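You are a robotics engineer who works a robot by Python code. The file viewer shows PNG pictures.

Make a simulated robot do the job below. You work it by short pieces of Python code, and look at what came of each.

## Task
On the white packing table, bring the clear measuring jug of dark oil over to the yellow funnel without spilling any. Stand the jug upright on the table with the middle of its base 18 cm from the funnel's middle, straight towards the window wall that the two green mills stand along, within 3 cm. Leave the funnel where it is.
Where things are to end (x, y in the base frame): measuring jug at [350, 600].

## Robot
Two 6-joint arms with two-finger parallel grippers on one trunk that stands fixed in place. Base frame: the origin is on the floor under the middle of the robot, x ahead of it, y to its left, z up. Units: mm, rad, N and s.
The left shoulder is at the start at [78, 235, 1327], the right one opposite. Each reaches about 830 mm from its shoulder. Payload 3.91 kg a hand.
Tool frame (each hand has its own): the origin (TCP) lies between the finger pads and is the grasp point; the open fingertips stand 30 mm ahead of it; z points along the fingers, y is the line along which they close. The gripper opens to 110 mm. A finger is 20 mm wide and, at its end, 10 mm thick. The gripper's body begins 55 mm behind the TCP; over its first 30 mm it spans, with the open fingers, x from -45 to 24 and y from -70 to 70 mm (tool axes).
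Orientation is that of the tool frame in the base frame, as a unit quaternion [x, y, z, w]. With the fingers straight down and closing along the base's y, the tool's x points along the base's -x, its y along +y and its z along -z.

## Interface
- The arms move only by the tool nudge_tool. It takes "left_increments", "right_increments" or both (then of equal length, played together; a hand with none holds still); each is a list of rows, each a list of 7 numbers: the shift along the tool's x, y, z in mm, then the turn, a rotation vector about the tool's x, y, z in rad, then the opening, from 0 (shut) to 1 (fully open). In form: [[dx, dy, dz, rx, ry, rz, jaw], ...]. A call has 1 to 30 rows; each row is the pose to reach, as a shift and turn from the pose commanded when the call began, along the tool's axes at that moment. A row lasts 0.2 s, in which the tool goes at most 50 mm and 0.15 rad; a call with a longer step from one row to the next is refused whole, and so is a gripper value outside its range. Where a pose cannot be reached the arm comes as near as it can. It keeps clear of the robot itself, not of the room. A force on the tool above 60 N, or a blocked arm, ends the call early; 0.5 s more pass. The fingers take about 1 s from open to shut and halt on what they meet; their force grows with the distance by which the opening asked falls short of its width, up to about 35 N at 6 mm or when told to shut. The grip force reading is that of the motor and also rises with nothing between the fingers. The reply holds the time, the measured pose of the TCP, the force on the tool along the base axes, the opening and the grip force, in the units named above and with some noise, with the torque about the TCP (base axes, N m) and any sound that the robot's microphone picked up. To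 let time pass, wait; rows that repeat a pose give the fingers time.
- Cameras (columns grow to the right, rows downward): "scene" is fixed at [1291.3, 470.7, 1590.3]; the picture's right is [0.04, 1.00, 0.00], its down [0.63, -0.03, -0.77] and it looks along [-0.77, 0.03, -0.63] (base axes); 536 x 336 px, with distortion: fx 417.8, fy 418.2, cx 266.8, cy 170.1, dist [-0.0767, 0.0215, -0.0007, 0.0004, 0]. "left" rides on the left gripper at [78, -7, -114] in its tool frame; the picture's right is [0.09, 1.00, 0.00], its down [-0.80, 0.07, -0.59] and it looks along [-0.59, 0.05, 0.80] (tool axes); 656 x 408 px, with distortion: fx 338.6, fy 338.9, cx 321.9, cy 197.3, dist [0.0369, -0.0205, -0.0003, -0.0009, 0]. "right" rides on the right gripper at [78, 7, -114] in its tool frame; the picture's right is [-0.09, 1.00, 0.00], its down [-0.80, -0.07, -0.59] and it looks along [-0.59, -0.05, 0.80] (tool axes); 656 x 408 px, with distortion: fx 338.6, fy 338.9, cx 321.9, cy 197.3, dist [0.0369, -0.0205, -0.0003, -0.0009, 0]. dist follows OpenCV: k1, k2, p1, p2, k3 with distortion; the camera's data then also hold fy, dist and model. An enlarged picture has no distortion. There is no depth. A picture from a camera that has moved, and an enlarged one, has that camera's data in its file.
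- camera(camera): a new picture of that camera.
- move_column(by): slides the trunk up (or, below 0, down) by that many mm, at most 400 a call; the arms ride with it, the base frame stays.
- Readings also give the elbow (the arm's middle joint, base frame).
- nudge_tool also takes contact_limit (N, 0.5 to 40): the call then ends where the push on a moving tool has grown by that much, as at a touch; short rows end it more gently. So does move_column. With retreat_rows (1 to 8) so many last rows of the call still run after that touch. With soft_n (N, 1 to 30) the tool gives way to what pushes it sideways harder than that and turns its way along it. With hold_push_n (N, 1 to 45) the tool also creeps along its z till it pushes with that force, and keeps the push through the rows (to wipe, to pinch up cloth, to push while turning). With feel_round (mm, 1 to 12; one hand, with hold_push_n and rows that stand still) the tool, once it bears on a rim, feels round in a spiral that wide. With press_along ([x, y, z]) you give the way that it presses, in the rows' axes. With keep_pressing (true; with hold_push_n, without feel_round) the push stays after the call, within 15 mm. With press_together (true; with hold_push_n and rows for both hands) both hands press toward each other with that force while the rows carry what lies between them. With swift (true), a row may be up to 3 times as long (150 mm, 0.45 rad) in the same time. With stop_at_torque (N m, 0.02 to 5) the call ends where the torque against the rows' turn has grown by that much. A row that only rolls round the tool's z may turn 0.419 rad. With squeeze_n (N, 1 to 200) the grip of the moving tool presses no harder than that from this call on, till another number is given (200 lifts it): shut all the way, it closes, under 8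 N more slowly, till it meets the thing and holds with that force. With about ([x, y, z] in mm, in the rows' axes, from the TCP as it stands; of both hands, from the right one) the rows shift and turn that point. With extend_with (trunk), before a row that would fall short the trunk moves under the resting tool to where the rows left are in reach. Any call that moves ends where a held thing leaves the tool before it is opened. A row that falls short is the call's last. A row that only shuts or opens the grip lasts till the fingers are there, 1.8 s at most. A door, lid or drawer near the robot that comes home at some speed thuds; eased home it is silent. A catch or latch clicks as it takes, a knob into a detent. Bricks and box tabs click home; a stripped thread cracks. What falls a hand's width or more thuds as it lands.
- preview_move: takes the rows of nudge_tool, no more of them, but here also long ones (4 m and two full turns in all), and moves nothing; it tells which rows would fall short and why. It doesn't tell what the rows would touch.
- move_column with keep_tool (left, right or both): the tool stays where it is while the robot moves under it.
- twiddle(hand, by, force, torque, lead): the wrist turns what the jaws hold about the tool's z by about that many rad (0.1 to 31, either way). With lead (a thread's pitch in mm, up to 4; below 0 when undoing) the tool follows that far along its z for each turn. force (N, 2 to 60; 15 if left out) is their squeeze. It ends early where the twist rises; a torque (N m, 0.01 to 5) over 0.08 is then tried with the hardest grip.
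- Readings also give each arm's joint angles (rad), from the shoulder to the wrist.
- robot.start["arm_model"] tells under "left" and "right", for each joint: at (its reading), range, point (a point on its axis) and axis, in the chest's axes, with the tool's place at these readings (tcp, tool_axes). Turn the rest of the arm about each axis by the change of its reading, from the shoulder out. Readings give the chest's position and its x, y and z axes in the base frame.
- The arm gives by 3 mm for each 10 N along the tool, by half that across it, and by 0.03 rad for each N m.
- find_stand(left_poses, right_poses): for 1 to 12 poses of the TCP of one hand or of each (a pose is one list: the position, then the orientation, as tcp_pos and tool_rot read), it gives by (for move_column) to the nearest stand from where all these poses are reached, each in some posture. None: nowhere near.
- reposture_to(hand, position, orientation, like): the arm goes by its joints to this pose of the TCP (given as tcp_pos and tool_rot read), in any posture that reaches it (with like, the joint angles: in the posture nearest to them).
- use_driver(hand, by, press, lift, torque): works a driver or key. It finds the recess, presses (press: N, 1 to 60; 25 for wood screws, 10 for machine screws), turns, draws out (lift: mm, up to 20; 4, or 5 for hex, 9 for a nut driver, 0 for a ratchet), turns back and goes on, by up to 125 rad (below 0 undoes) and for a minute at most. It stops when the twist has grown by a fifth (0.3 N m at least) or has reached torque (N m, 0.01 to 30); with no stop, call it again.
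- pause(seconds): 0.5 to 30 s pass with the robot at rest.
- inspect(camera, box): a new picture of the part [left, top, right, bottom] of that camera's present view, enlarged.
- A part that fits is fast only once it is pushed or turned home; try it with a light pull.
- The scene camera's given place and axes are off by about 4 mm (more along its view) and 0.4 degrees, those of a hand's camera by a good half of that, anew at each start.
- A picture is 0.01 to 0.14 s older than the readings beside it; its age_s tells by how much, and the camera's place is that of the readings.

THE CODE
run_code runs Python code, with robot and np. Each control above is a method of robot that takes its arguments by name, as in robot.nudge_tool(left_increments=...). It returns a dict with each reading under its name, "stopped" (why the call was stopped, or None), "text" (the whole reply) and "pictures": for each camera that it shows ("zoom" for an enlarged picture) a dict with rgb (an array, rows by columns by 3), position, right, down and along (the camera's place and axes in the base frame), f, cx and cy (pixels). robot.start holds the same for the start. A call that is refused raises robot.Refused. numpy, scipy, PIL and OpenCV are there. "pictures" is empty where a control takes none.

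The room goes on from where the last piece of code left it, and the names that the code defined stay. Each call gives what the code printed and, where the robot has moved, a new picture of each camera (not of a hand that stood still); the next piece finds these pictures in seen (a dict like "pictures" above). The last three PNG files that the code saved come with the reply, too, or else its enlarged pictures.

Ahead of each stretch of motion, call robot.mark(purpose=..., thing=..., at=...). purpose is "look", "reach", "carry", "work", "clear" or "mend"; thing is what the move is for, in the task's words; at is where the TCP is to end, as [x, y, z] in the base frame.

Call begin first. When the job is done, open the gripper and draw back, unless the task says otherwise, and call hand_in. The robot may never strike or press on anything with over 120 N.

Request:
begin()

```text
The code runs in /workdir/runs/start0.
t: 0.0
left_tcp_pos: [359.7, 505.9, 1009.2]
left_tool_rot: [0.0, 1.0, 0.0, -0.002]
left_force: [-0.7, -0.4, -0.3]
left_wrist_torque: [-0.01, 0.03, 0.01]
left_grip_width: 110.0
left_grasp_force: 0.0
left_joint angles: [-0.129, 1.243, 0.0, 1.908, 1.222, -1.557, 0.286]
left_elbow: [74.4, 567.6, 1212.8]
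right_tcp_pos: [617.6, 88.9, 984.5]
right_tool_rot: [0.001, 1.0, 0.0, -0.001]
right_force: [0.2, -0.4, -0.6]
right_wrist_torque: [-0.01, 0.01, 0.01]
right_grip_width: 110.0
right_grasp_force: 0.0
right_joint angles: [1.14, -0.354, 0.0, 0.525, -0.026, -1.599, 0.543]
right_elbow: [366.1, -66.0, 1186.0]
trunk travel left (down, up): [-821.0, 119.0]
chest position: [5.3, 5.1, 1325.5]
chest axes: [[1.0, -0.0002, -0.0037], [0.0002, 1.0, -0.003], [0.0037, 0.003, 1.0]]
at 0 s; pictures: scene, right, left
```

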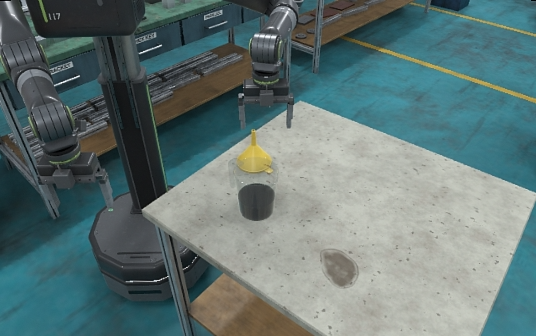

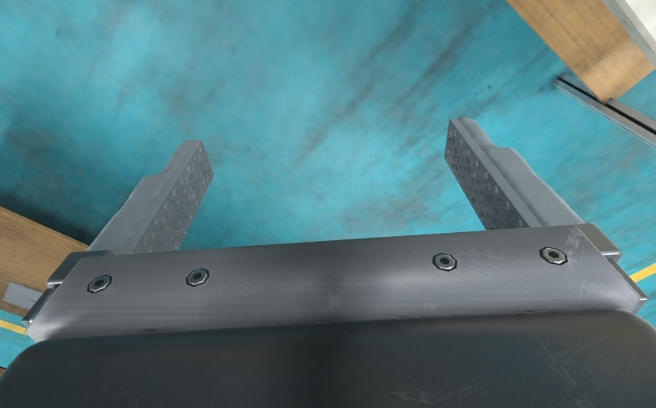

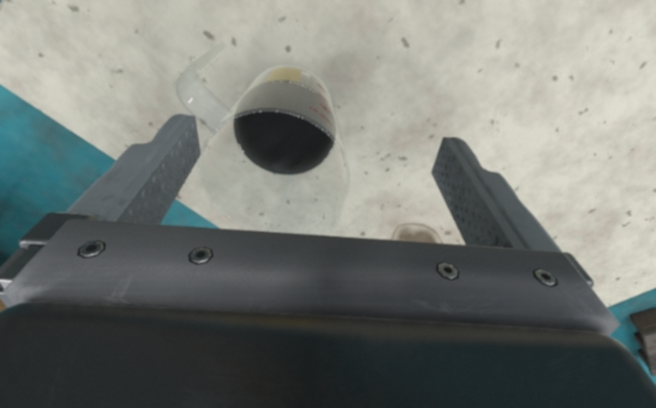

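```python
print(robot.start.keys())
for k,v in robot.start['pictures'].items():
    print(k,{a:(b if a!='rgb' else b.shape) for a,b in v.items()})
print(robot.start['arm_model'])
r=robot.inspect(camera='scene',box=[200,110,320,230])
z1=r['pictures']['zoom']
print({a:(b if a!='rgb' else b.shape) for a,b in z1.items()})
r=robot.inspect(camera='left',box=[150,20,410,250])
z2=r['pictures']['zoom']
print({a:(b if a!='rgb' else b.shape) for a,b in z2.items()})
```

```text
dict_keys(['stopped', 'text', 't', 'left_tcp_pos', 'left_tool_rot', 'left_force', 'left_wrist_torque', 'left_grip_width', 'left_grasp_force', 'left_joint angles', 'left_elbow', 'right_tcp_pos', 'right_tool_rot', 'right_force', 'right_wrist_torque', 'right_grip_width', 'right_grasp_force', 'right_joint angles', 'right_elbow', 'trunk travel left (down, up)', 'chest position', 'chest axes', 'pictures', 'arm_model'])
scene {'position': array([1291.3,  470.7, 1590.3]), 'right': array([0.0416, 0.9991, 0.    ]), 'down': array([ 0.634 , -0.0264, -0.7729]), 'along': array([-0.7722,  0.0321, -0.6346]), 'f': 417.8, 'cx': 266.8, 'cy': 170.1, 'fy': 418.2, 'dist': array([-0.0767,  0.0215, -0.0007,  0.0004,  0.    ]), 'model': 'radial', 'age_s': 0.088, 'rgb': (336, 536, 3)}
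right {'position': array([ 541. ,   95.8, 1097.7]), 'right': array([ 0.0886,  0.9961, -0.001 ]), 'down': array([ 0.8021, -0.0707,  0.593 ]), 'along': array([ 0.5906, -0.0533, -0.8052]), 'f': 338.6, 'cx': 321.9, 'cy': 197.3, 'fy': 338.9, 'dist': array([ 0.0369, -0.0205, -0.0003, -0.0009,  0.    ]), 'model': 'radial', 'age_s': 0.029, 'rgb': (408, 656, 3)}
left {'position': array([ 282.7,  497.7, 1122.6]), 'right': array([-0.0867,  0.9963, -0.0012]), 'down': array([0.8024, 0.0705, 0.5926]), 'along': array([ 0.5904,  0.0505, -0.8055]), 'f': 338.6, 'cx': 321.9, 'cy': 197.3, 'fy': 338.9, 'dist': array([ 0.0369, -0.0205, -0.0003, -0.0009,  0.    ]), 'model': 'radial', 'age_s': 0.031, 'rgb': (408, 656, 3)}
{'left': {'at': [-0.12933, 1.24337, 0.0, 1.90834, 1.22103, -1.55631, 0.28658], 'range': [[-1.15192, 2.96706], [-0.40143, 2.56563], [0.0, 0.0], [0.03491, 2.51327], [-2.86234, 2.86234], [-2.00713, 2.00713], [-3.00197, 3.00197]], 'point': [[75.1, 161.1, 1.0], [72.8, 231.0, 1.3], [65.5, 330.4, -31.8], [68.4, 563.0, -111.3], [162.7, 554.8, -119.0], [351.8, 499.0, -120.9], [352.1, 499.2, -175.9]], 'axis': [[0.0009, -0.9682, -0.2503], [0.9921, 0.0323, -0.1211], [0.0, 0.0, 0.0], [-0.1045, -0.3206, -0.9414], [-0.959, 0.2831, 0.0101], [-0.2831, -0.9591, -0.0059], [-0.006, -0.0044, 1.0]], 'slides': [False, False, False, False, False, False, False], 'tcp': [353.0, 499.8, -310.9], 'tool_axes': [[-1.0, 0.0005, -0.006], [0.0004, 1.0, 0.0044], [0.006, 0.0044, -1.0]]}, 'right': {'at': [1.1404, -0.355, 0.0, 0.52465, -0.02618, -1.59942, 0.54367], 'range': [[-1.15192, 2.96706], [-0.40143, 2.56563], [0.0, 0.0], [0.03491, 2.51327], [-2.86234, 2.86234], [-2.00713, 2.00713], [-3.00197, 3.00197]], 'point': [[75.1, -168.9, 0.0], [90.8, -236.5, 9.6], [169.4, -187.4, -39.6], [361.3, -68.4, -136.9], [441.1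, -19.7, -153.5], [609.8, 82.1, -146.3], [610.2, 82.3, -201.3]], 'axis': [[-0.0009, -0.9696, 0.2445], [-0.4139, -0.2222, -0.8828], [0.0, 0.0, 0.0], [0.517, -0.8556, -0.027], [0.8558, 0.516, 0.0363], [0.5163, -0.8564, -0.0009], [0.0062, 0.0048, -1.0]], 'slides': [False, False, False, False, False, False, False], 'tcp': [611.0, 83.0, -336.3], 'tool_axes': [[-1.0, 0.0011, -0.0062], [0.0011, 1.0, 0.0048], [0.0062, 0.0048, -1.0]]}}
{'position': array([1291.3,  470.7, 1590.3]), 'right': array([0.0416, 0.9991, 0.    ]), 'down': array([ 0.634 , -0.0264, -0.7729]), 'along': array([-0.7722,  0.0321, -0.6346]), 'f': 1152.0, 'cx': 286.8, 'cy': 165.9, 'age_s': 0.088, 'rgb': (332, 536, 3)}
{'position': array([ 282.7,  497.7, 1122.6]), 'right': array([-0.0867,  0.9963, -0.0012]), 'down': array([0.8024, 0.0705, 0.5926]), 'along': array([ 0.5904,  0.0505, -0.8055]), 'f': 611.1, 'cx': 402.3, 'cy': 316.6, 'age_s': 0.031, 'rgb': (412, 656, 3)}
at 0 s; pictures: 002_zoom.png, 003_zoom.png
```

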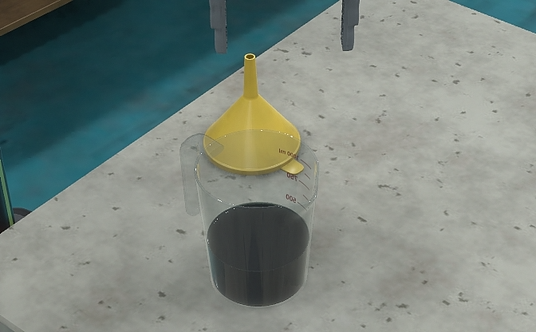

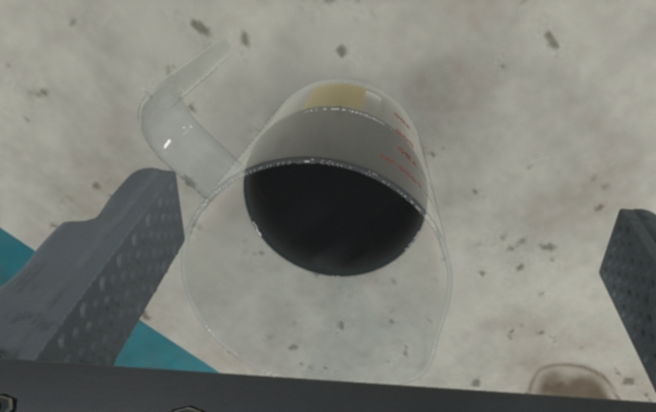

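```python
import cv2
from PIL import Image
def save(p,name,s=2):
    im=Image.fromarray(p['rgb'].astype(np.uint8)); im=im.resize((im.width*s,im.height*s),Image.BICUBIC); im.save(name)
zs1=robot.inspect(camera='scene',box=[210,145,305,205])['pictures']['zoom']
zs2=robot.inspect(camera='scene',box=[210,172,305,232])['pictures']['zoom']
zl1=robot.inspect(camera='left',box=[150,30,400,240])['pictures']['zoom']
save(zs1,'a.png');save(zs2,'b.png');save(zl1,'c.png')
for z in (zs1,zs2,zl1): print({a:(b if a!='rgb' else b.shape) for a,b in z.items()})
```

```text
{'position': array([1291.3,  470.7, 1590.3]), 'right': array([0.0416, 0.9991, 0.    ]), 'down': array([ 0.634 , -0.0264, -0.7729]), 'along': array([-0.7722,  0.0321, -0.6346]), 'f': 2308.9, 'cx': 319.4, 'cy': 138.6, 'age_s': 0.088, 'rgb': (332, 536, 3)}
{'position': array([1291.3,  470.7, 1590.3]), 'right': array([0.0416, 0.9991, 0.    ]), 'down': array([ 0.634 , -0.0264, -0.7729]), 'along': array([-0.7722,  0.0321, -0.6346]), 'f': 2302.3, 'cx': 319.3, 'cy': -10.4, 'age_s': 0.088, 'rgb': (332, 536, 3)}
{'position': array([ 282.7,  497.7, 1122.6]), 'right': array([-0.0867,  0.9963, -0.0012]), 'down': array([0.8024, 0.0705, 0.5926]), 'along': array([ 0.5904,  0.0505, -0.8055]), 'f': 669.2, 'cx': 419.1, 'cy': 327.3, 'age_s': 0.031, 'rgb': (412, 656, 3)}
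at 0 s; pictures: a.png, b.png, c.png
```

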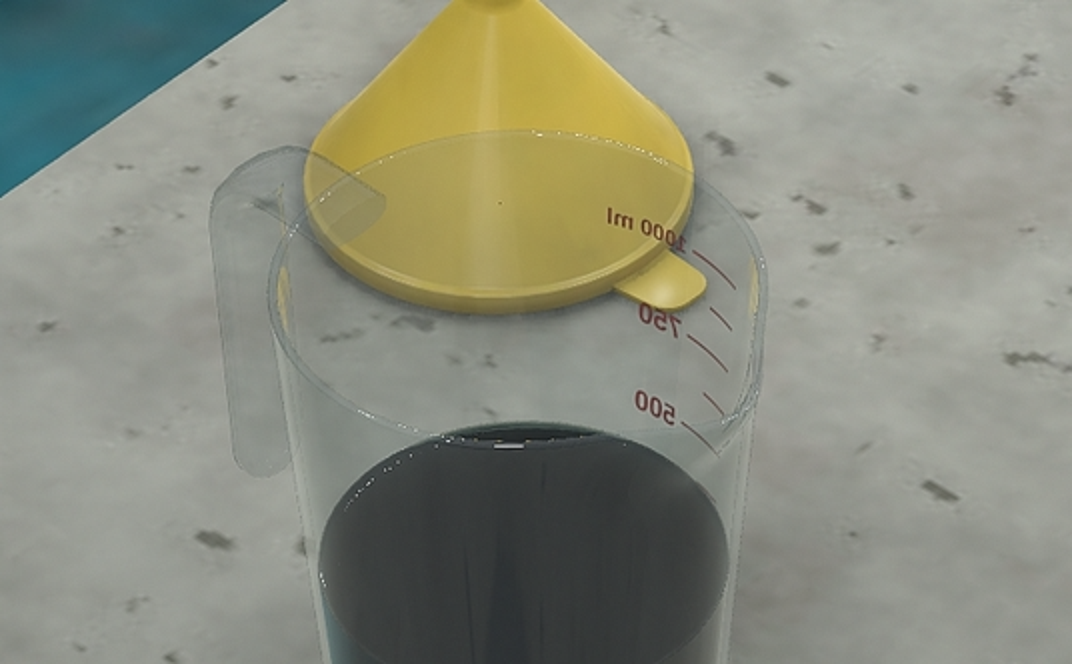

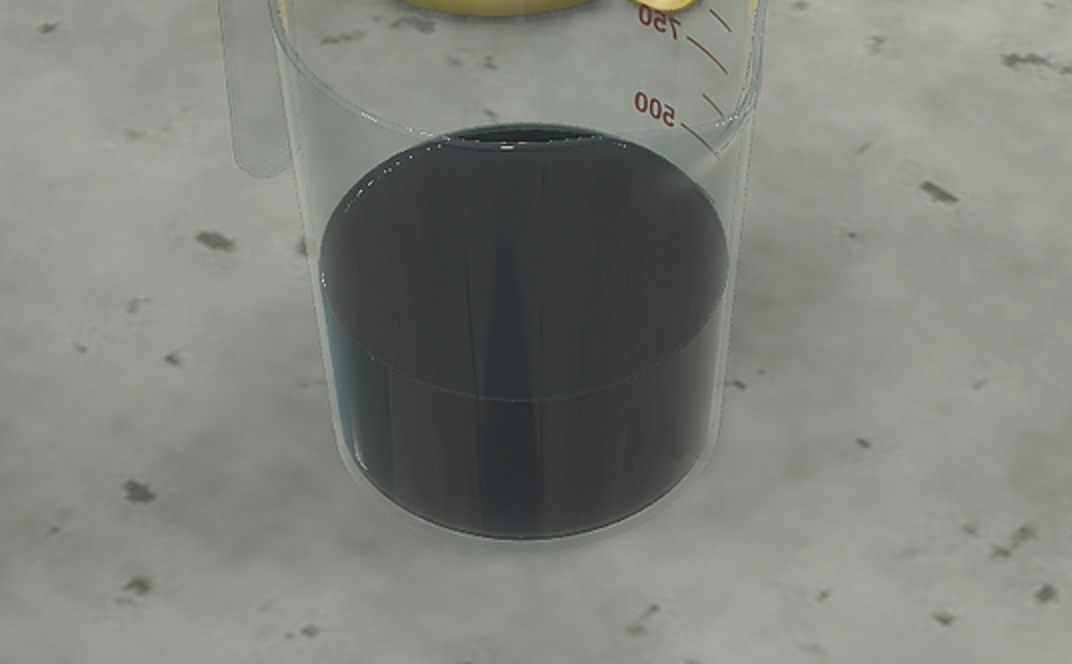

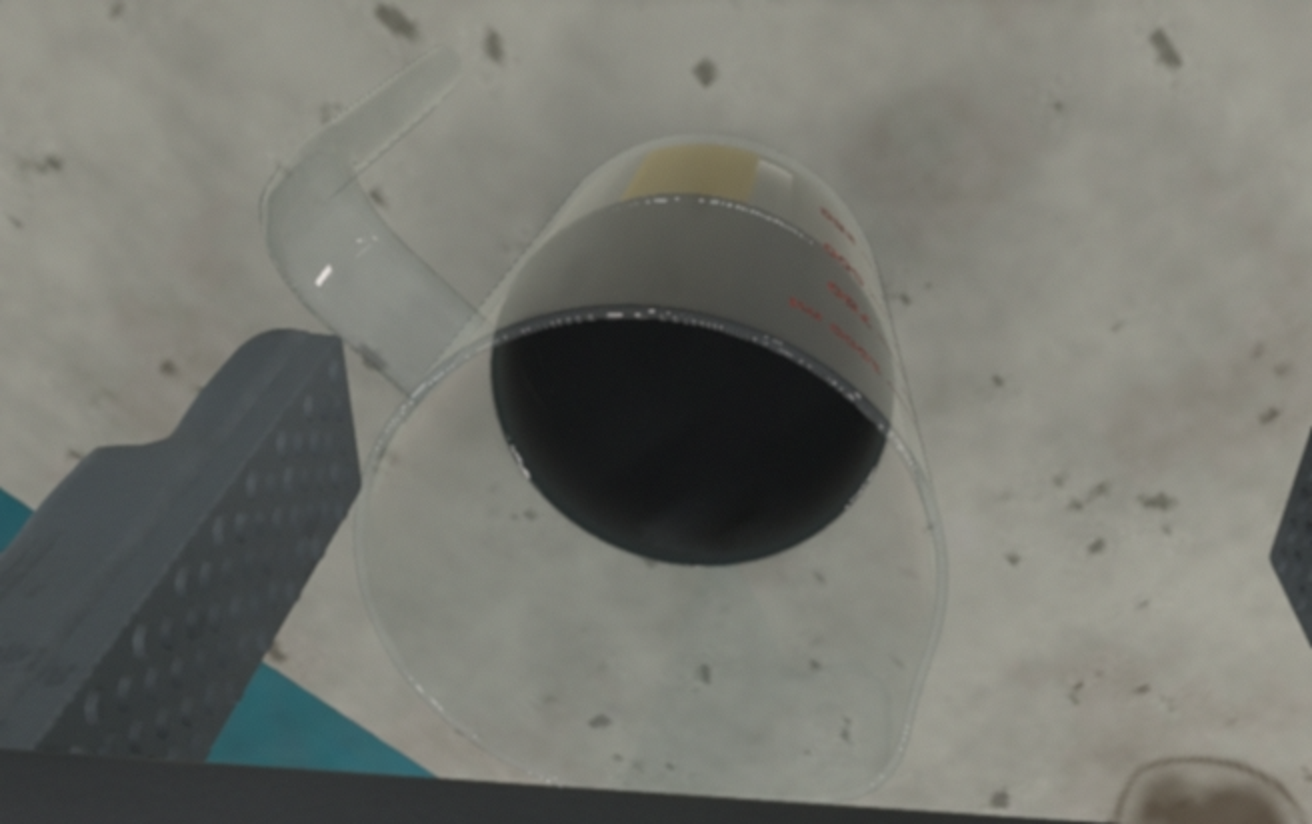

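```python
from scipy.optimize import least_squares
from scipy.spatial.transform import Rotation as R
def ray(p,u,v,s=1):
    u=(u+0.5)/s-0.5; v=(v+0.5)/s-0.5
    if 'dist' in p:
        K=np.array([[p['f'],0,p['cx']],[0,p['fy'],p['cy']],[0,0,1]])
        x,y=cv2.undistortPoints(np.array([[[u,v]]],float),K,np.array(p['dist']))[0,0]
    else:
        x=(u-p['cx'])/p['f']; y=(v-p['cy'])/p['f']
    d=p['along']+x*p['right']+y*p['down']; return np.array(p['position']),d/np.linalg.norm(d)
def onz(p,u,v,z,s=1):
    o,d=ray(p,u,v,s); return o+d*(z-o[2])/d[2]
def proj(p,X,s=1):
    X=np.atleast_2d(X)-p['position']
    c=np.c_[X@p['right'],X@p['down'],X@p['along']]
    if 'dist' in p:
        K=np.array([[p['f'],0,p['cx']],[0,p['fy'],p['cy']],[0,0,1]])
        uv=cv2.projectPoints(c,np.zeros(3),np.zeros(3),K,np.array(p['dist']))[0][:,0]
    else:
        uv=c[:,:2]/c[:,2:]*p['f']+[p['cx'],p['cy']]
    return (uv+0.5)*s-0.5
def tri(*rays):
    A=np.zeros((3,3));b=np.zeros(3)
    for o,d in rays:
        M=np.eye(3)-np.outer(d,d);A+=M;b+=M@o
    X=np.linalg.solve(A,b)
    return X.round(1),[round(np.linalg.norm(np.cross(X-o,d)),1) for o,d in rays]
def fitc(obs,x0):
    def f(x):
        return [np.linalg.norm(onz(p,u,v,x[2],s)[:2]-x[:2])-x[3] for p,s,pts in obs for u,v in pts]
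    r=least_squares(f,x0); return r.x.round(1),np.round(r.fun,1)
rim=[(zs1,2,[(268,290),(290,222),(450,135),(540,130),(620,143),(700,180),(750,230),(768,275),(300,370),(360,417),(440,443),(510,450)]),
(zl1,2,[(355,530),(372,450),(412,392),(480,340),(560,312),(640,305),(720,317),(800,352),(860,392),(917,460),(947,560),(372,630),(415,695),(490,755)])]
oil=[(zs2,2,[(320,270),(345,200),(430,140),(520,123),(620,140),(700,195),(728,260),(690,340),(620,383),(520,401),(430,385),(372,355)]),
(zl1,2,[(492,360),(510,450),(580,525),(700,565),(800,545),(860,495),(890,420),(680,197),(600,208),(810,242),(515,290)])]
base=[(zs2,2,[(530,550),(400,520),(660,520),(345,455),(715,450)]),(zl1,2,[(700,133),(620,152),(790,158)])]
print(fitc(rim,[450,470,930,55]));print(fitc(oil,[450,470,850,50]));print(fitc(base,[450,470,780,50]))
S=robot.start['pictures']['scene'];L=robot.start['pictures']['left']
print('handle bottom',tri(ray(zs1,260,468,2),ray(zl1,450,58,2)))
print('speck',tri(ray(zs2,213,240,2),ray(zl1,372,357,2)))
print('speck',tri(ray(zs1,940,490,2),ray(zl1,1160,500,2)))
print('speck',tri(ray(zs2,139,492,2),ray(zl1,372,357,2)))
for z in (740,760,780):
    print(z,[onz(zs1,u,v,z,2).round() for u,v in[(213,540),(940,490),(1025,358),(490,413),(410,325)]],[onz(zl1,u,v,z,2).round() for u,v in[(372,357),(705,72),(493,45),(395,20),(1163,48),(1160,500)]])
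```

```text
(array([439.3, 474.2, 890.4,  60.7]), array([-4.1, -3.4, -2. , -1.5, -0.7, -0. ,  1. ,  1.9, -3.1, -1.5, -0.5,
        0.4,  1.8,  2. ,  1.7,  1.5,  1.2,  1. ,  0.6, -0.3, -0.3, -0.6,
       -1.4,  2.6,  2.3,  1.4]))
(array([438.8, 474.9, 800.4,  51.7]), array([-2.6, -2.9, -1.6, -0.5, -0. ,  0.6,  1.9,  1.4,  0.7, -0.2, -1.7,
       -2.3,  2.6,  2.9,  1.2,  0.1, -0.2, -0.9, -1.8,  0.5,  2.3, -1.2,
        1.7]))
(array([437.3, 477.3, 745.1,  50.7]), array([-0.7, -0.1,  1.6, -1.2, -0.1,  0.3,  2.3, -2.2]))
handle bottom (array([367.8, 408.1, 769.1]), [np.float64(0.3), np.float64(0.3)])
speck (array([432.6, 395.5, 804.9]), [np.float64(3.7), np.float64(3.7)])
speck (array([444.2, 586.6, 825.8]), [np.float64(6.4), np.float64(6.4)])
speck (array([461.1, 374.6, 744.4]), [np.float64(3.0), np.float64(3.0)])
740 [array([364., 393., 740.]), array([352., 592., 740.]), array([297., 622., 740.]), array([315., 469., 740.]), array([275., 447., 740.])] [array([463., 370., 740.]), array([372., 469., 740.]), array([371., 413., 740.]), array([367., 387., 740.]), array([356., 590., 740.]), array([491., 621., 740.])]
760 [array([386., 395., 760.]), array([374., 590., 760.]), array([320., 618., 760.]), array([338., 469., 760.]), array([299., 448., 760.])] [array([454., 377., 760.]), array([368., 471., 760.]), array([366., 417., 760.]), array([362., 393., 760.]), array([352., 585., 760.]), array([480., 614., 760.])]
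780 [array([408., 397., 780.]), array([396., 587., 780.]), array([344., 615., 780.]), array([361., 469., 780.]), array([323., 448., 780.])] [array([444., 383., 780.]), array([363., 472., 780.]), array([361., 422., 780.]), array([358., 399., 780.]), array([348., 581., 780.]), array([469., 608., 780.])]
at 0 s; pictures: none, as the robot has not moved
```

```python
print('speck',tri(ray(zs1,213,540,2),ray(zl1,395,20,2)),tri(ray(zs1,940,490,2),ray(zl1,1163,48,2)))
zt=743
for uv in [(142,210),(301,101),(535,190),(322,335),(489,335)]: print(onz(S,*uv,zt).round())
def fitz(p,s,pts,z):
    P=np.array([onz(p,u,v,z,s)[:2] for u,v in pts])
    r=least_squares(lambda x:np.linalg.norm(P-x[:2],axis=1)-x[2],[*P.mean(0),50]);return r.x.round(1),r.fun.round(1)
print('funnel',fitz(zs1,2,[(305,190),(320,240),(370,283),(440,308),(500,313),(570,305),(680,235),(694,190)],zt))
for z in (860,870,880): print('spout',onz(z1,249.5,57,z).round())
zh=robot.inspect(camera='scene',box=[215,150,275,200])['pictures']['zoom']
zl2=robot.inspect(camera='left',box=[160,35,260,140])['pictures']['zoom']
def enh(p,name,s=2,lo=1,hi=99):
    a=p['rgb'].astype(float);l,h=np.percentile(a,[lo,hi]);a=np.clip((a-l)/(h-l),0,1)*255
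    save({'rgb':a},name,s)
enh(zh,'a.png',2,10,99.5);enh(zl2,'b.png',2,20,99.5)
zg=robot.inspect(camera='scene',box=[215,70,315,135])['pictures']['zoom'];save(zg,'c.png')
```

```text
speck (array([366.2, 391.1, 743.2]), [np.float64(2.7), np.float64(2.7)]) (array([355.3, 590.8, 742.7]), [np.float64(1.2), np.float64(1.2)])
[426. 147. 743.]
[-170.  669.  743.]
[ 393. 1341.  743.]
[831. 610. 743.]
[853. 979. 743.]
funnel (array([217.1, 474.1,  57.5]), array([ 0.3, -0.1, -0.3, -0. , -0. ,  0.4, -0.1, -0.1]))
spout [207. 474. 860.]
spout [222. 474. 870.]
spout [237. 474. 880.]
at 0 s; pictures: a.png, b.png, c.png
```

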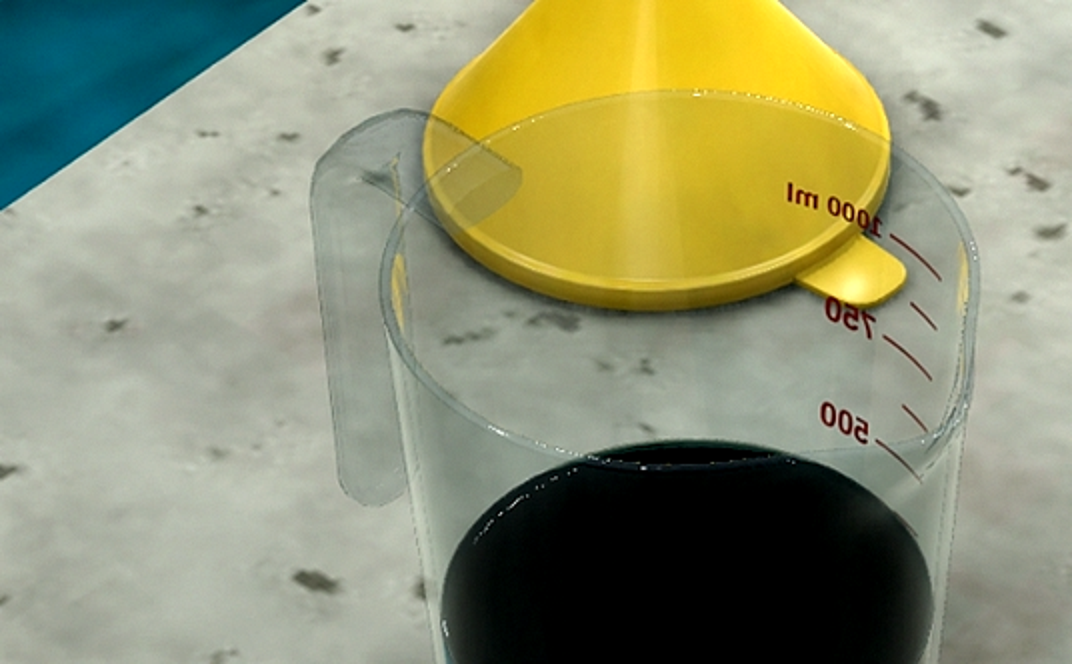

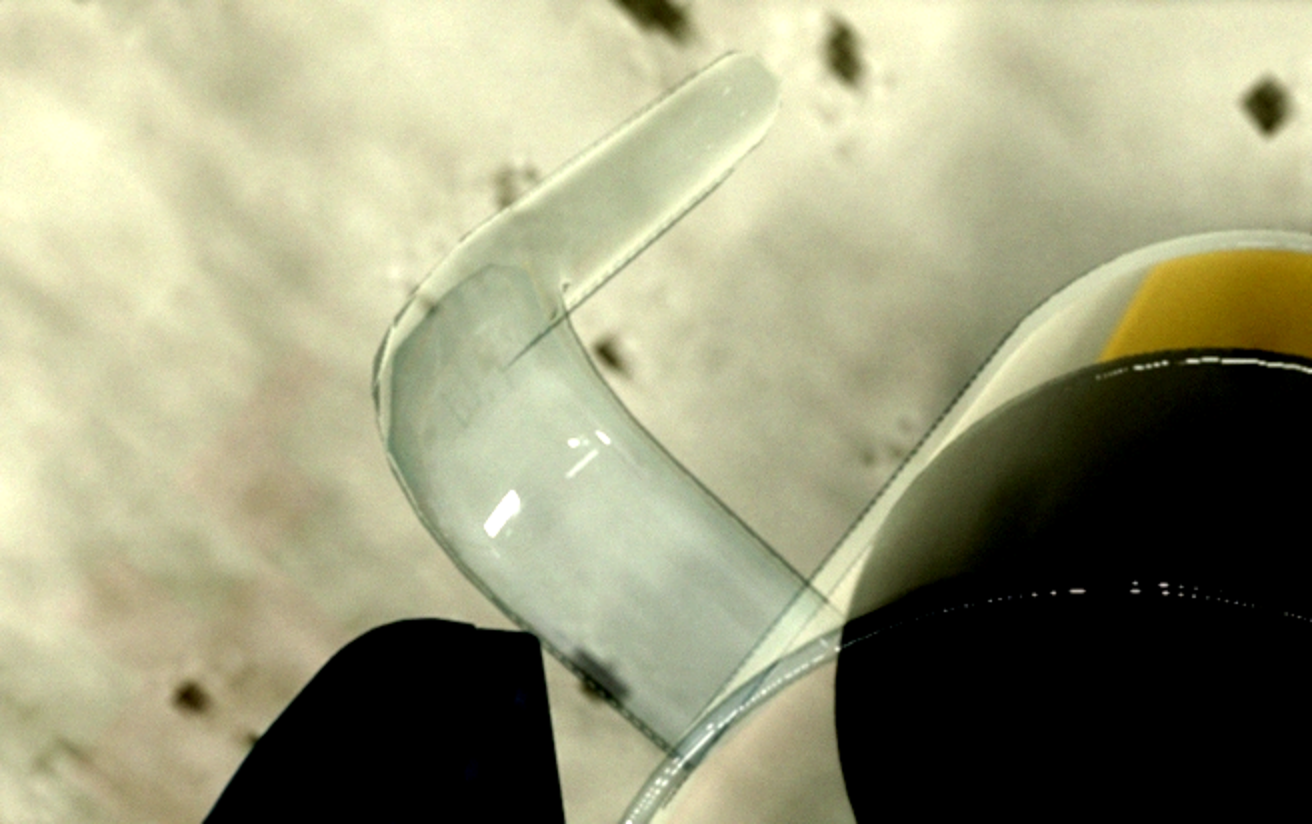

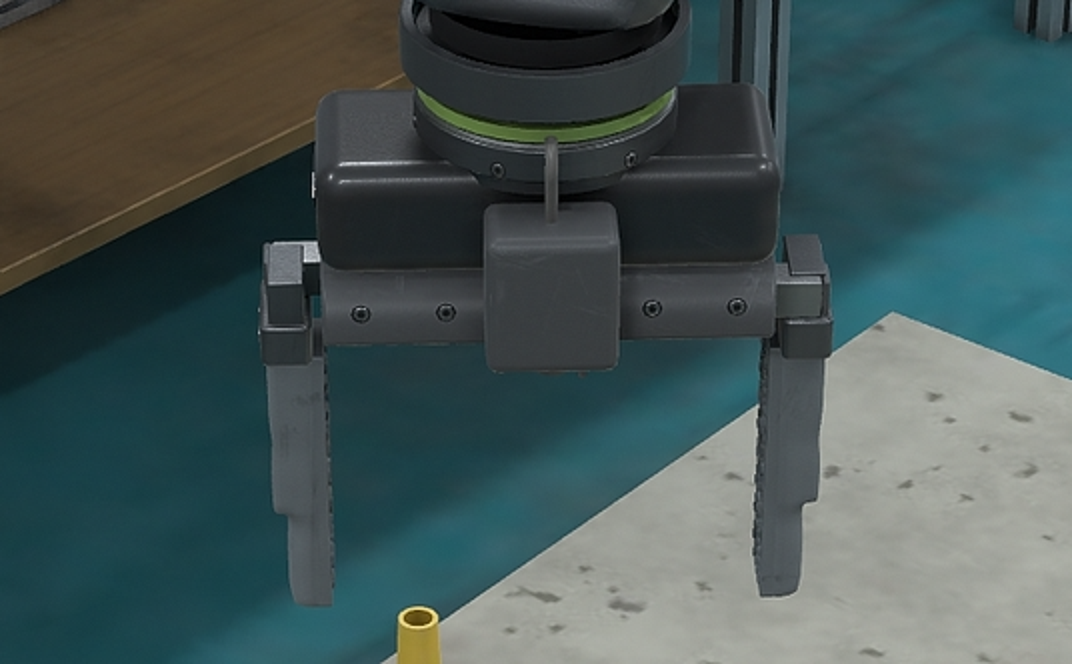

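```python
print('bottom',tri(ray(zh,372,490,2),ray(zl2,750,88,2)))
print('root',tri(ray(zh,487,205,2),ray(zl2,768,690,2)))
print('bend',tri(ray(zh,355,185,2),ray(zl2,470,335,2)))
C=np.array([438.,476.]);H=np.array([368.,408.]);h=(H-C)/np.linalg.norm(H-C);n=np.array([-h[1],h[0],0]);h3=np.r_[h,0]
def onpl(p,u,v,s=2,off=0):
    o,d=ray(p,u,v,s);t=((np.r_[C,0]-o)@n+off)/(d@n);X=o+t*d;return round((X[:2]-C)@h,1),round(X[2],1)
print([onpl(zh,*a) for a in [(372,490),(367,400),(360,300),(355,210),(375,160),(410,155),(450,180),(487,205)]])
print([onpl(zl2,*a) for a in [(750,88),(650,175),(550,255),(480,325),(480,400),(530,480),(620,565),(768,690)]])
print('width',[(onz(zl2,*a,875,2)-np.r_[C,0])@n for a in [(700,487),(800,575),(560,655),(660,740)]])
# fingertips in scene vs. readings
T0=np.array(robot.start['left_tcp_pos']);R0=R.from_quat(robot.start['left_tool_rot'])
print(proj(zg,T0+R0.apply([[-10,-60,30],[-10,60,30]]),2))
print(h,np.degrees(np.arctan2(h[1],h[0])))
def Rtool(xdir):
    x=np.r_[xdir[:2],0];x/=np.linalg.norm(x);z=np.array([0,0,-1.]);return R.from_matrix(np.c_[x,np.cross(z,x),z])
def rows(P0,Q0,poses):
    return [[*Q0.inv().apply(np.array(p)-P0),*(Q0.inv()*q).as_rotvec(),j] for p,q,j in poses]
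Rg=Rtool(h)
print(robot.preview_move(left_increments=rows(T0,R0,[([368,408,950],Rg,.55),([368,408,845],Rg,.55),([368,408,885],Rg,.2),([275,536,885],Rg,.2),([275,536,845],Rg,.2),([275,536,1000],Rg,.5)]))['text'])
```

```text
bottom (array([368.6, 408.2, 771.4]), [np.float64(0.0), np.float64(0.0)])
root (array([398.8, 435.1, 876.6]), [np.float64(3.0), np.float64(3.0)])
bend (array([371.6, 406.1, 861.7]), [np.float64(3.4), np.float64(3.4)])
[(np.float64(97.3), np.float64(771.0)), (np.float64(96.9), np.float64(797.6)), (np.float64(96.9), np.float64(826.1)), (np.float64(96.5), np.float64(851.3)), (np.float64(89.0), np.float64(868.9)), (np.float64(77.7), np.float64(876.3)), (np.float64(65.7), np.float64(876.3)), (np.float64(54.6), np.float64(875.7))]
[(np.float64(97.0), np.float64(772.3)), (np.float64(97.9), np.float64(815.6)), (np.float64(99.0), np.float64(849.3)), (np.float64(98.9), np.float64(871.5)), (np.float64(94.6), np.float64(882.4)), (np.float64(87.3), np.float64(887.0)), (np.float64(77.1), np.float64(887.0)), (np.float64(60.0), np.float64(884.7))]
width [np.float64(-5.606985764078562), np.float64(-6.369517102424771), np.float64(18.081868783453523), np.float64(17.532684196005757)]
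[[311.30441499 590.52008519]
 [773.22266723 579.83835577]]
[-0.71727938 -0.69678568] -135.830315486258
every row is in reach
at 0 s; pictures: scene
```

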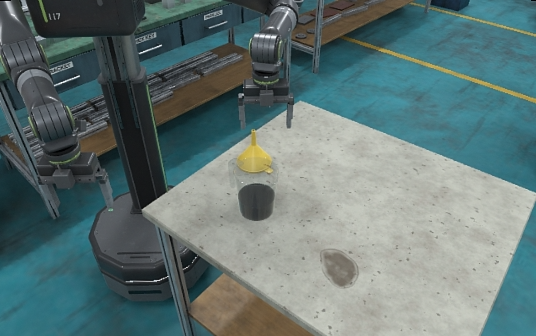

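```python
from scipy.spatial.transform import Slerp
def sm(t): return t*t*(3-2*t)
cmdP,cmdQ,cmdJ=T0.copy(),R0,1.0
def play(poses,**kw):
    global cmdP,cmdQ,cmdJ,last
    last=robot.nudge_tool(left_increments=[[float(a) for a in r] for r in rows(cmdP,cmdQ,poses)],**kw)
    cmdP,cmdQ,cmdJ=np.array(poses[-1][0],float),poses[-1][1],poses[-1][2]
    if last['stopped']:
        cmdP=np.array(last['left_tcp_pos'])
    print('\n'.join(l for l in last['text'].split('\n') if not l.startswith(('right','chest axes'))))
    return last
def line(P,Q,J,n):
    sl=Slerp([0,1],R.concatenate([cmdQ,Q]))
    return [(cmdP+(np.array(P)-cmdP)*sm(i/n),sl(sm(i/n)),cmdJ+(J-cmdJ)*sm(i/n)) for i in range(1,n+1)]
robot.mark(purpose='reach',thing='measuring jug',at=[368,408,853])
play(line([368,408,950],Rg,.6,10));
```

```text
t: 3.2
left_tcp_pos: [370.2, 408.2, 951.8]
left_tool_rot: [-0.377, 0.926, -0.001, 0.001]
left_force: [0.5, -0.3, -0.2]
left_wrist_torque: [0.02, 0.02, 0.0]
left_grip_width: 67.1
left_grasp_force: 0.2
left_joint angles: [-0.026, 0.764, 0.0, 2.016, 0.805, -1.857, 1.08]
left_elbow: [95.5, 476.2, 1075.8]
left joints allow a turn about the tool's z of: [4.014, -1.92]
trunk travel left (down, up): [-821.0, 119.0]
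chest position: [5.6, 2.1, 1326.0]
at 3 s; pictures: scene, left
```

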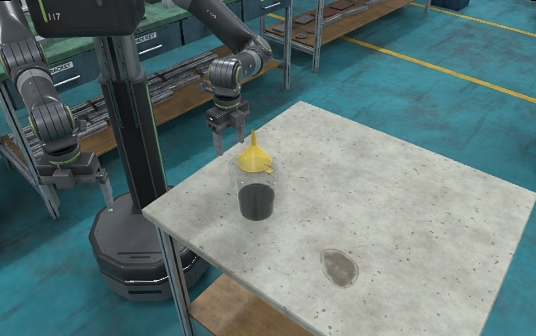

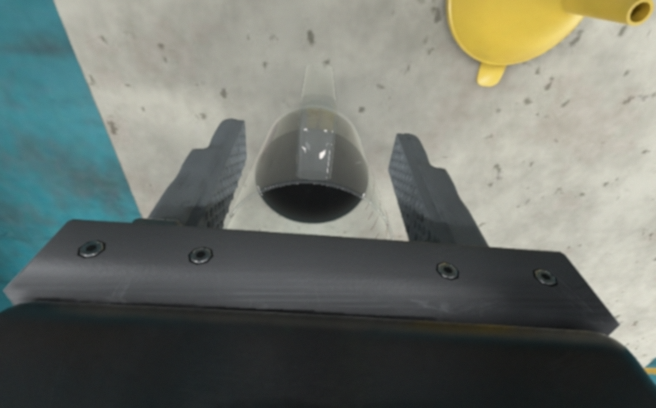

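```python
L2=seen['left']
zl3=robot.inspect(camera='left',box=[200,20,440,230])['pictures']['zoom'];enh(zl3,'a.png',2,5,99.5)
zl4=robot.inspect(camera='left',box=[420,0,656,130])['pictures']['zoom'];save(zl4,'b.png')
zs3=robot.inspect(camera='scene',box=[190,115,300,195])['pictures']['zoom'];save(zs3,'c.png')
```

```text
at 3 s; pictures: a.png, b.png, c.png
```

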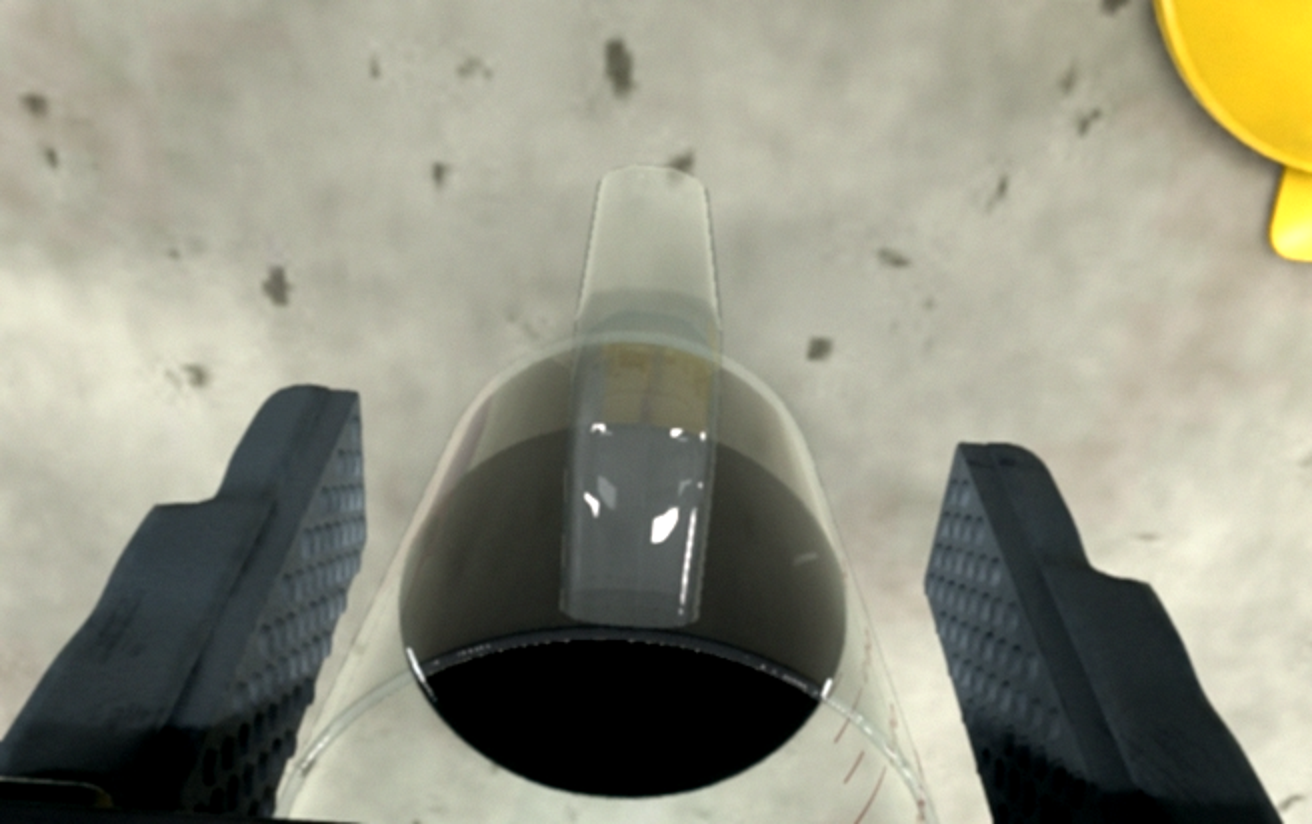

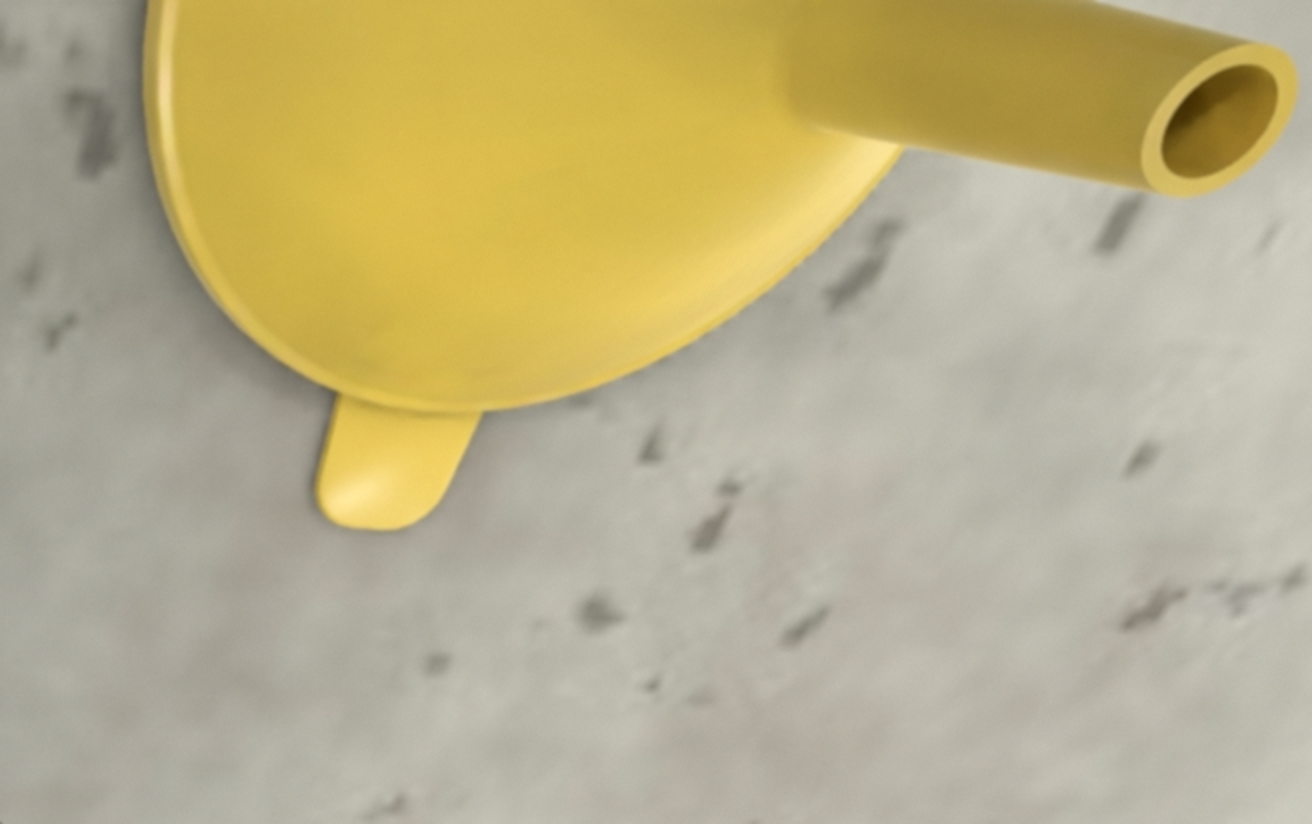

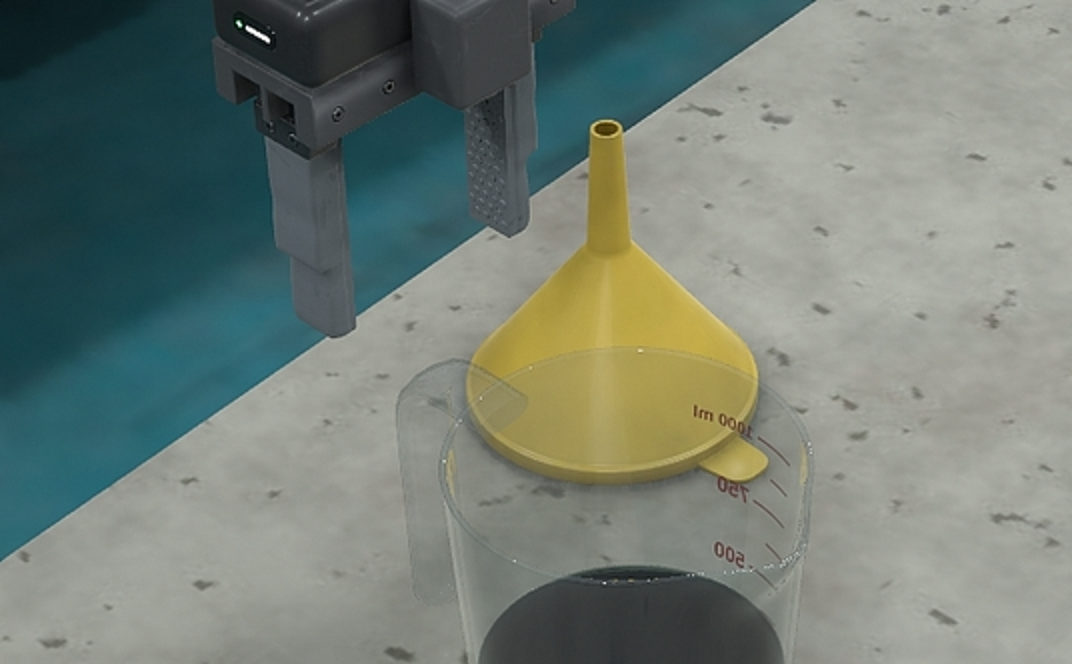

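```python
for a,b in [((395,20),(619,66)),((705,72),(819,349)),((372,357),(277,286)),((377,197),(439,173))]:
    print('speck',tri(ray(zl1,*a,2),ray(zl3,*b,2)))
print('spout',tri(ray(zl4,1220,121,2),ray(zs3,606,128,2)))
print('h bottom',tri(ray(zl3,653,190,2),ray(zl2,750,88,2)),tri(ray(zl3,653,190,2),ray(zh,372,490,2)))
print('root',tri(ray(zl3,630,608,2),ray(zl2,768,690,2)),tri(ray(zl3,630,608,2),ray(zh,487,205,2)))
rim3=(zl3,2,[(300,760),(360,705),(430,660),(520,634),(610,626),(700,637),(790,672),(860,722),(910,785)])
oil3=(zl3,2,[(401,600),(430,700),(500,765),(630,797),(750,768),(820,700),(846,610),(630,424),(500,458),(770,478)])
print('rim',fitc([rim[1],rim3],[438,475,890,60]));print('oil',fitc([oil[1],oil3],[438,475,800,52]))
T1=np.array(last['left_tcp_pos']);R1=R.from_quat(last['left_tool_rot'])
w=last['left_grip_width']/2
print(proj(zl3,T1+R1.apply([[10,-w,30],[-10,-w,30],[10,w,30],[-10,w,30]]),2))
print(proj(zs3,T1+R1.apply([[-10,-w-5,30],[-10,w+5,30]]),2))
for z in (743,750): print(z,fitz(zl4,2,[(147,10),(145,100),(165,220),(230,320),(320,385),(520,405),(650,365),(780,280),(890,165)],z+5),[onz(L2,*a,z).round() for a in [(52,0),(143,218)]])
```

```text
speck (array([367.3, 389. , 744.9]), [np.float64(1.7), np.float64(1.7)])
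speck (array([372.6, 469.7, 746.4]), [np.float64(1.7), np.float64(1.7)])
speck (array([462.6, 371.8, 745.8]), [np.float64(2.0), np.float64(2.0)])
speck (array([413.9, 378.9, 745.4]), [np.float64(1.8), np.float64(1.8)])
spout (array([214.4, 474.3, 866.7]), [np.float64(0.9), np.float64(0.9)])
h bottom (array([372.2, 408.3, 771.2]), [np.float64(3.4), np.float64(3.4)]) (array([374.6, 408.2, 776.5]), [np.float64(0.4), np.float64(0.4)])
root (array([398.5, 433.2, 881.6]), [np.float64(1.9), np.float64(1.9)]) (array([402.1, 436.8, 877.7]), [np.float64(1.3), np.float64(1.3)])
rim (array([438. , 473.3, 894.7,  60.3]), array([ 0. ,  0.8,  1. ,  1.4,  1.6,  1.7,  1.7,  1. ,  1.1,  0.7, -0.4,
        0.3, -0.2, -1.2,  1.3, -0.1,  0.1, -0.4, -0.6, -1. , -2.1, -3. ,
       -3.7]))
oil (array([438.1, 473. , 805.2,  51.5]), array([ 0. , -0.5, -2.1, -2.1, -0.9, -0.4, -0.2,  1.4,  2.2,  0.8,  0. ,
        1.4,  1.8,  2. ,  1. ,  0.6, -0.8, -1.1, -0.4, -0.6, -2.1]))
[[390.30434963 418.9856097 ]
 [395.49247474 566.72922421]
 [959.61209894 465.62520315]
 [925.17968405 607.1391588 ]]
[[342.80017998 321.39271885]
 [516.09969356 219.90039743]]
743 (array([215.7, 471.4,  60.6]), array([ 0.1, -0.1,  0.4, -0.2, -0.2, -0.1,  0.4,  0.2, -0.3])) [array([512., 232., 743.]), array([664., 409., 743.])]
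750 (array([217.9, 468.7,  59.3]), array([ 0.1, -0.1,  0.4, -0.2, -0.2, -0.1,  0.4,  0.2, -0.3])) [array([508., 234., 750.]), array([656., 408., 750.])]
at 3 s; pictures: none, as the robot has not moved
```

```python
robot.mark(purpose='reach',thing='measuring jug',at=[370,408,850])
Pg=np.array([368.3,407.2,848.5])
ps=line(Pg,Rg,.45,8)+[(Pg,Rg,0.0)]
play(ps);
zs4=robot.inspect(camera='scene',box=[185,130,315,230])['pictures']['zoom'];save(zs4,'c.png')
```

```text
t: 6.0
left_tcp_pos: [367.9, 404.8, 849.5]
left_tool_rot: [-0.377, 0.926, -0.001, 0.001]
left_force: [1.2, -1.0, 0.4]
left_wrist_torque: [0.13, -0.04, 0.03]
left_grip_width: 22.0
left_grasp_force: 35.5
left_joint angles: [-0.073, 0.555, 0.0, 1.778, 0.557, -1.672, 0.862]
left_elbow: [75.9, 419.0, 1027.8]
left joints allow a turn about the tool's z of: [3.84, -2.094]
trunk travel left (down, up): [-821.0, 119.0]
chest position: [5.6, 1.7, 1326.0]
at 6 s; pictures: scene, left, c.png
```

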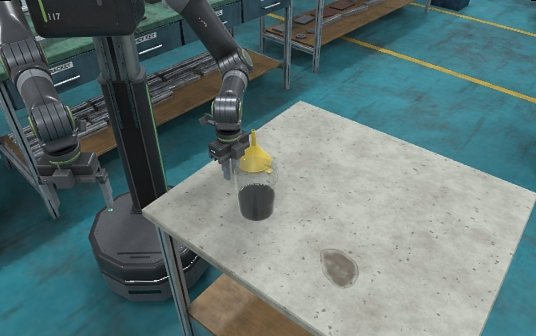

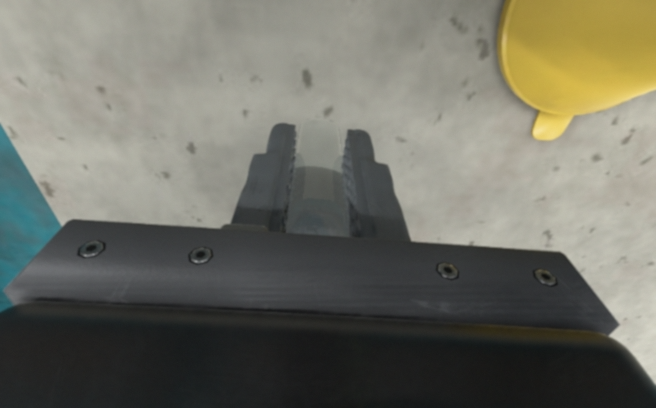

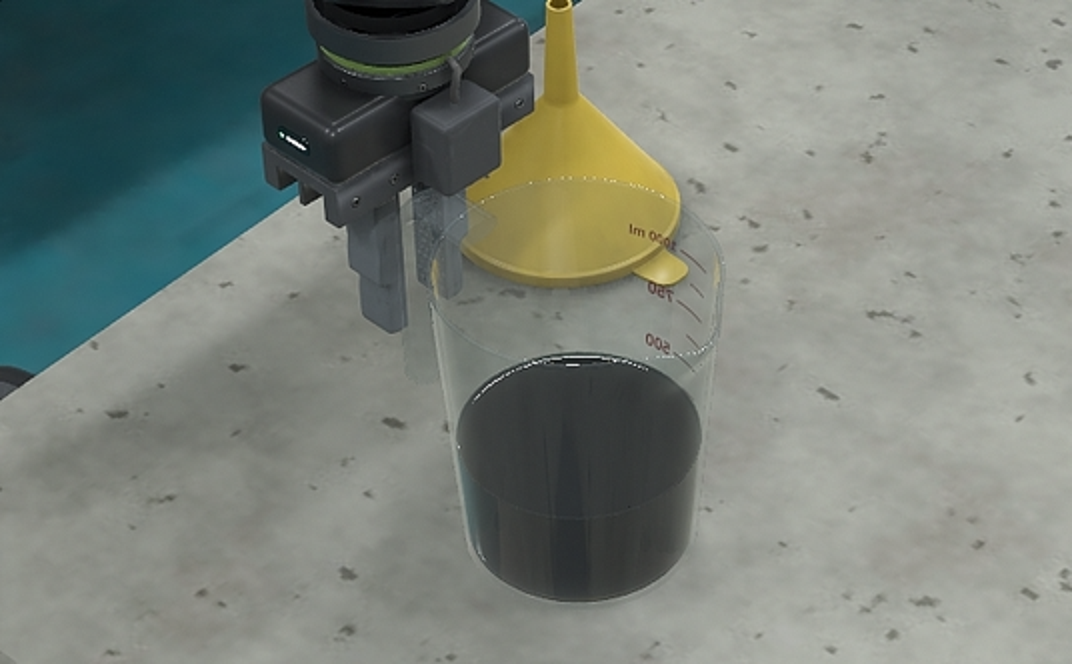

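```python
Tg=np.array(last['left_tcp_pos'])
robot.mark(purpose='carry',thing='measuring jug',at=[270,537,850])
play(line(Pg+[0,0,35],Rg,0.0,6));
zs5=robot.inspect(camera='scene',box=[185,130,315,230])['pictures']['zoom'];save(zs5,'c.png')
```

```text
t: 8.0
left_tcp_pos: [367.0, 406.5, 885.4]
left_tool_rot: [-0.377, 0.926, -0.001, 0.001]
left_force: [-0.2, -0.3, -5.9]
left_wrist_torque: [-0.38, 0.35, -0.01]
left_grip_width: 21.6
left_grasp_force: 34.6
left_joint angles: [-0.072, 0.618, 0.0, 1.881, 0.627, -1.749, 0.935]
left_elbow: [74.4, 437.8, 1040.4]
left joints allow a turn about the tool's z of: [3.84, -1.92]
trunk travel left (down, up): [-821.0, 119.0]
chest position: [6.0, 3.7, 1327.8]
at 8 s; pictures: scene, left, c.png
```

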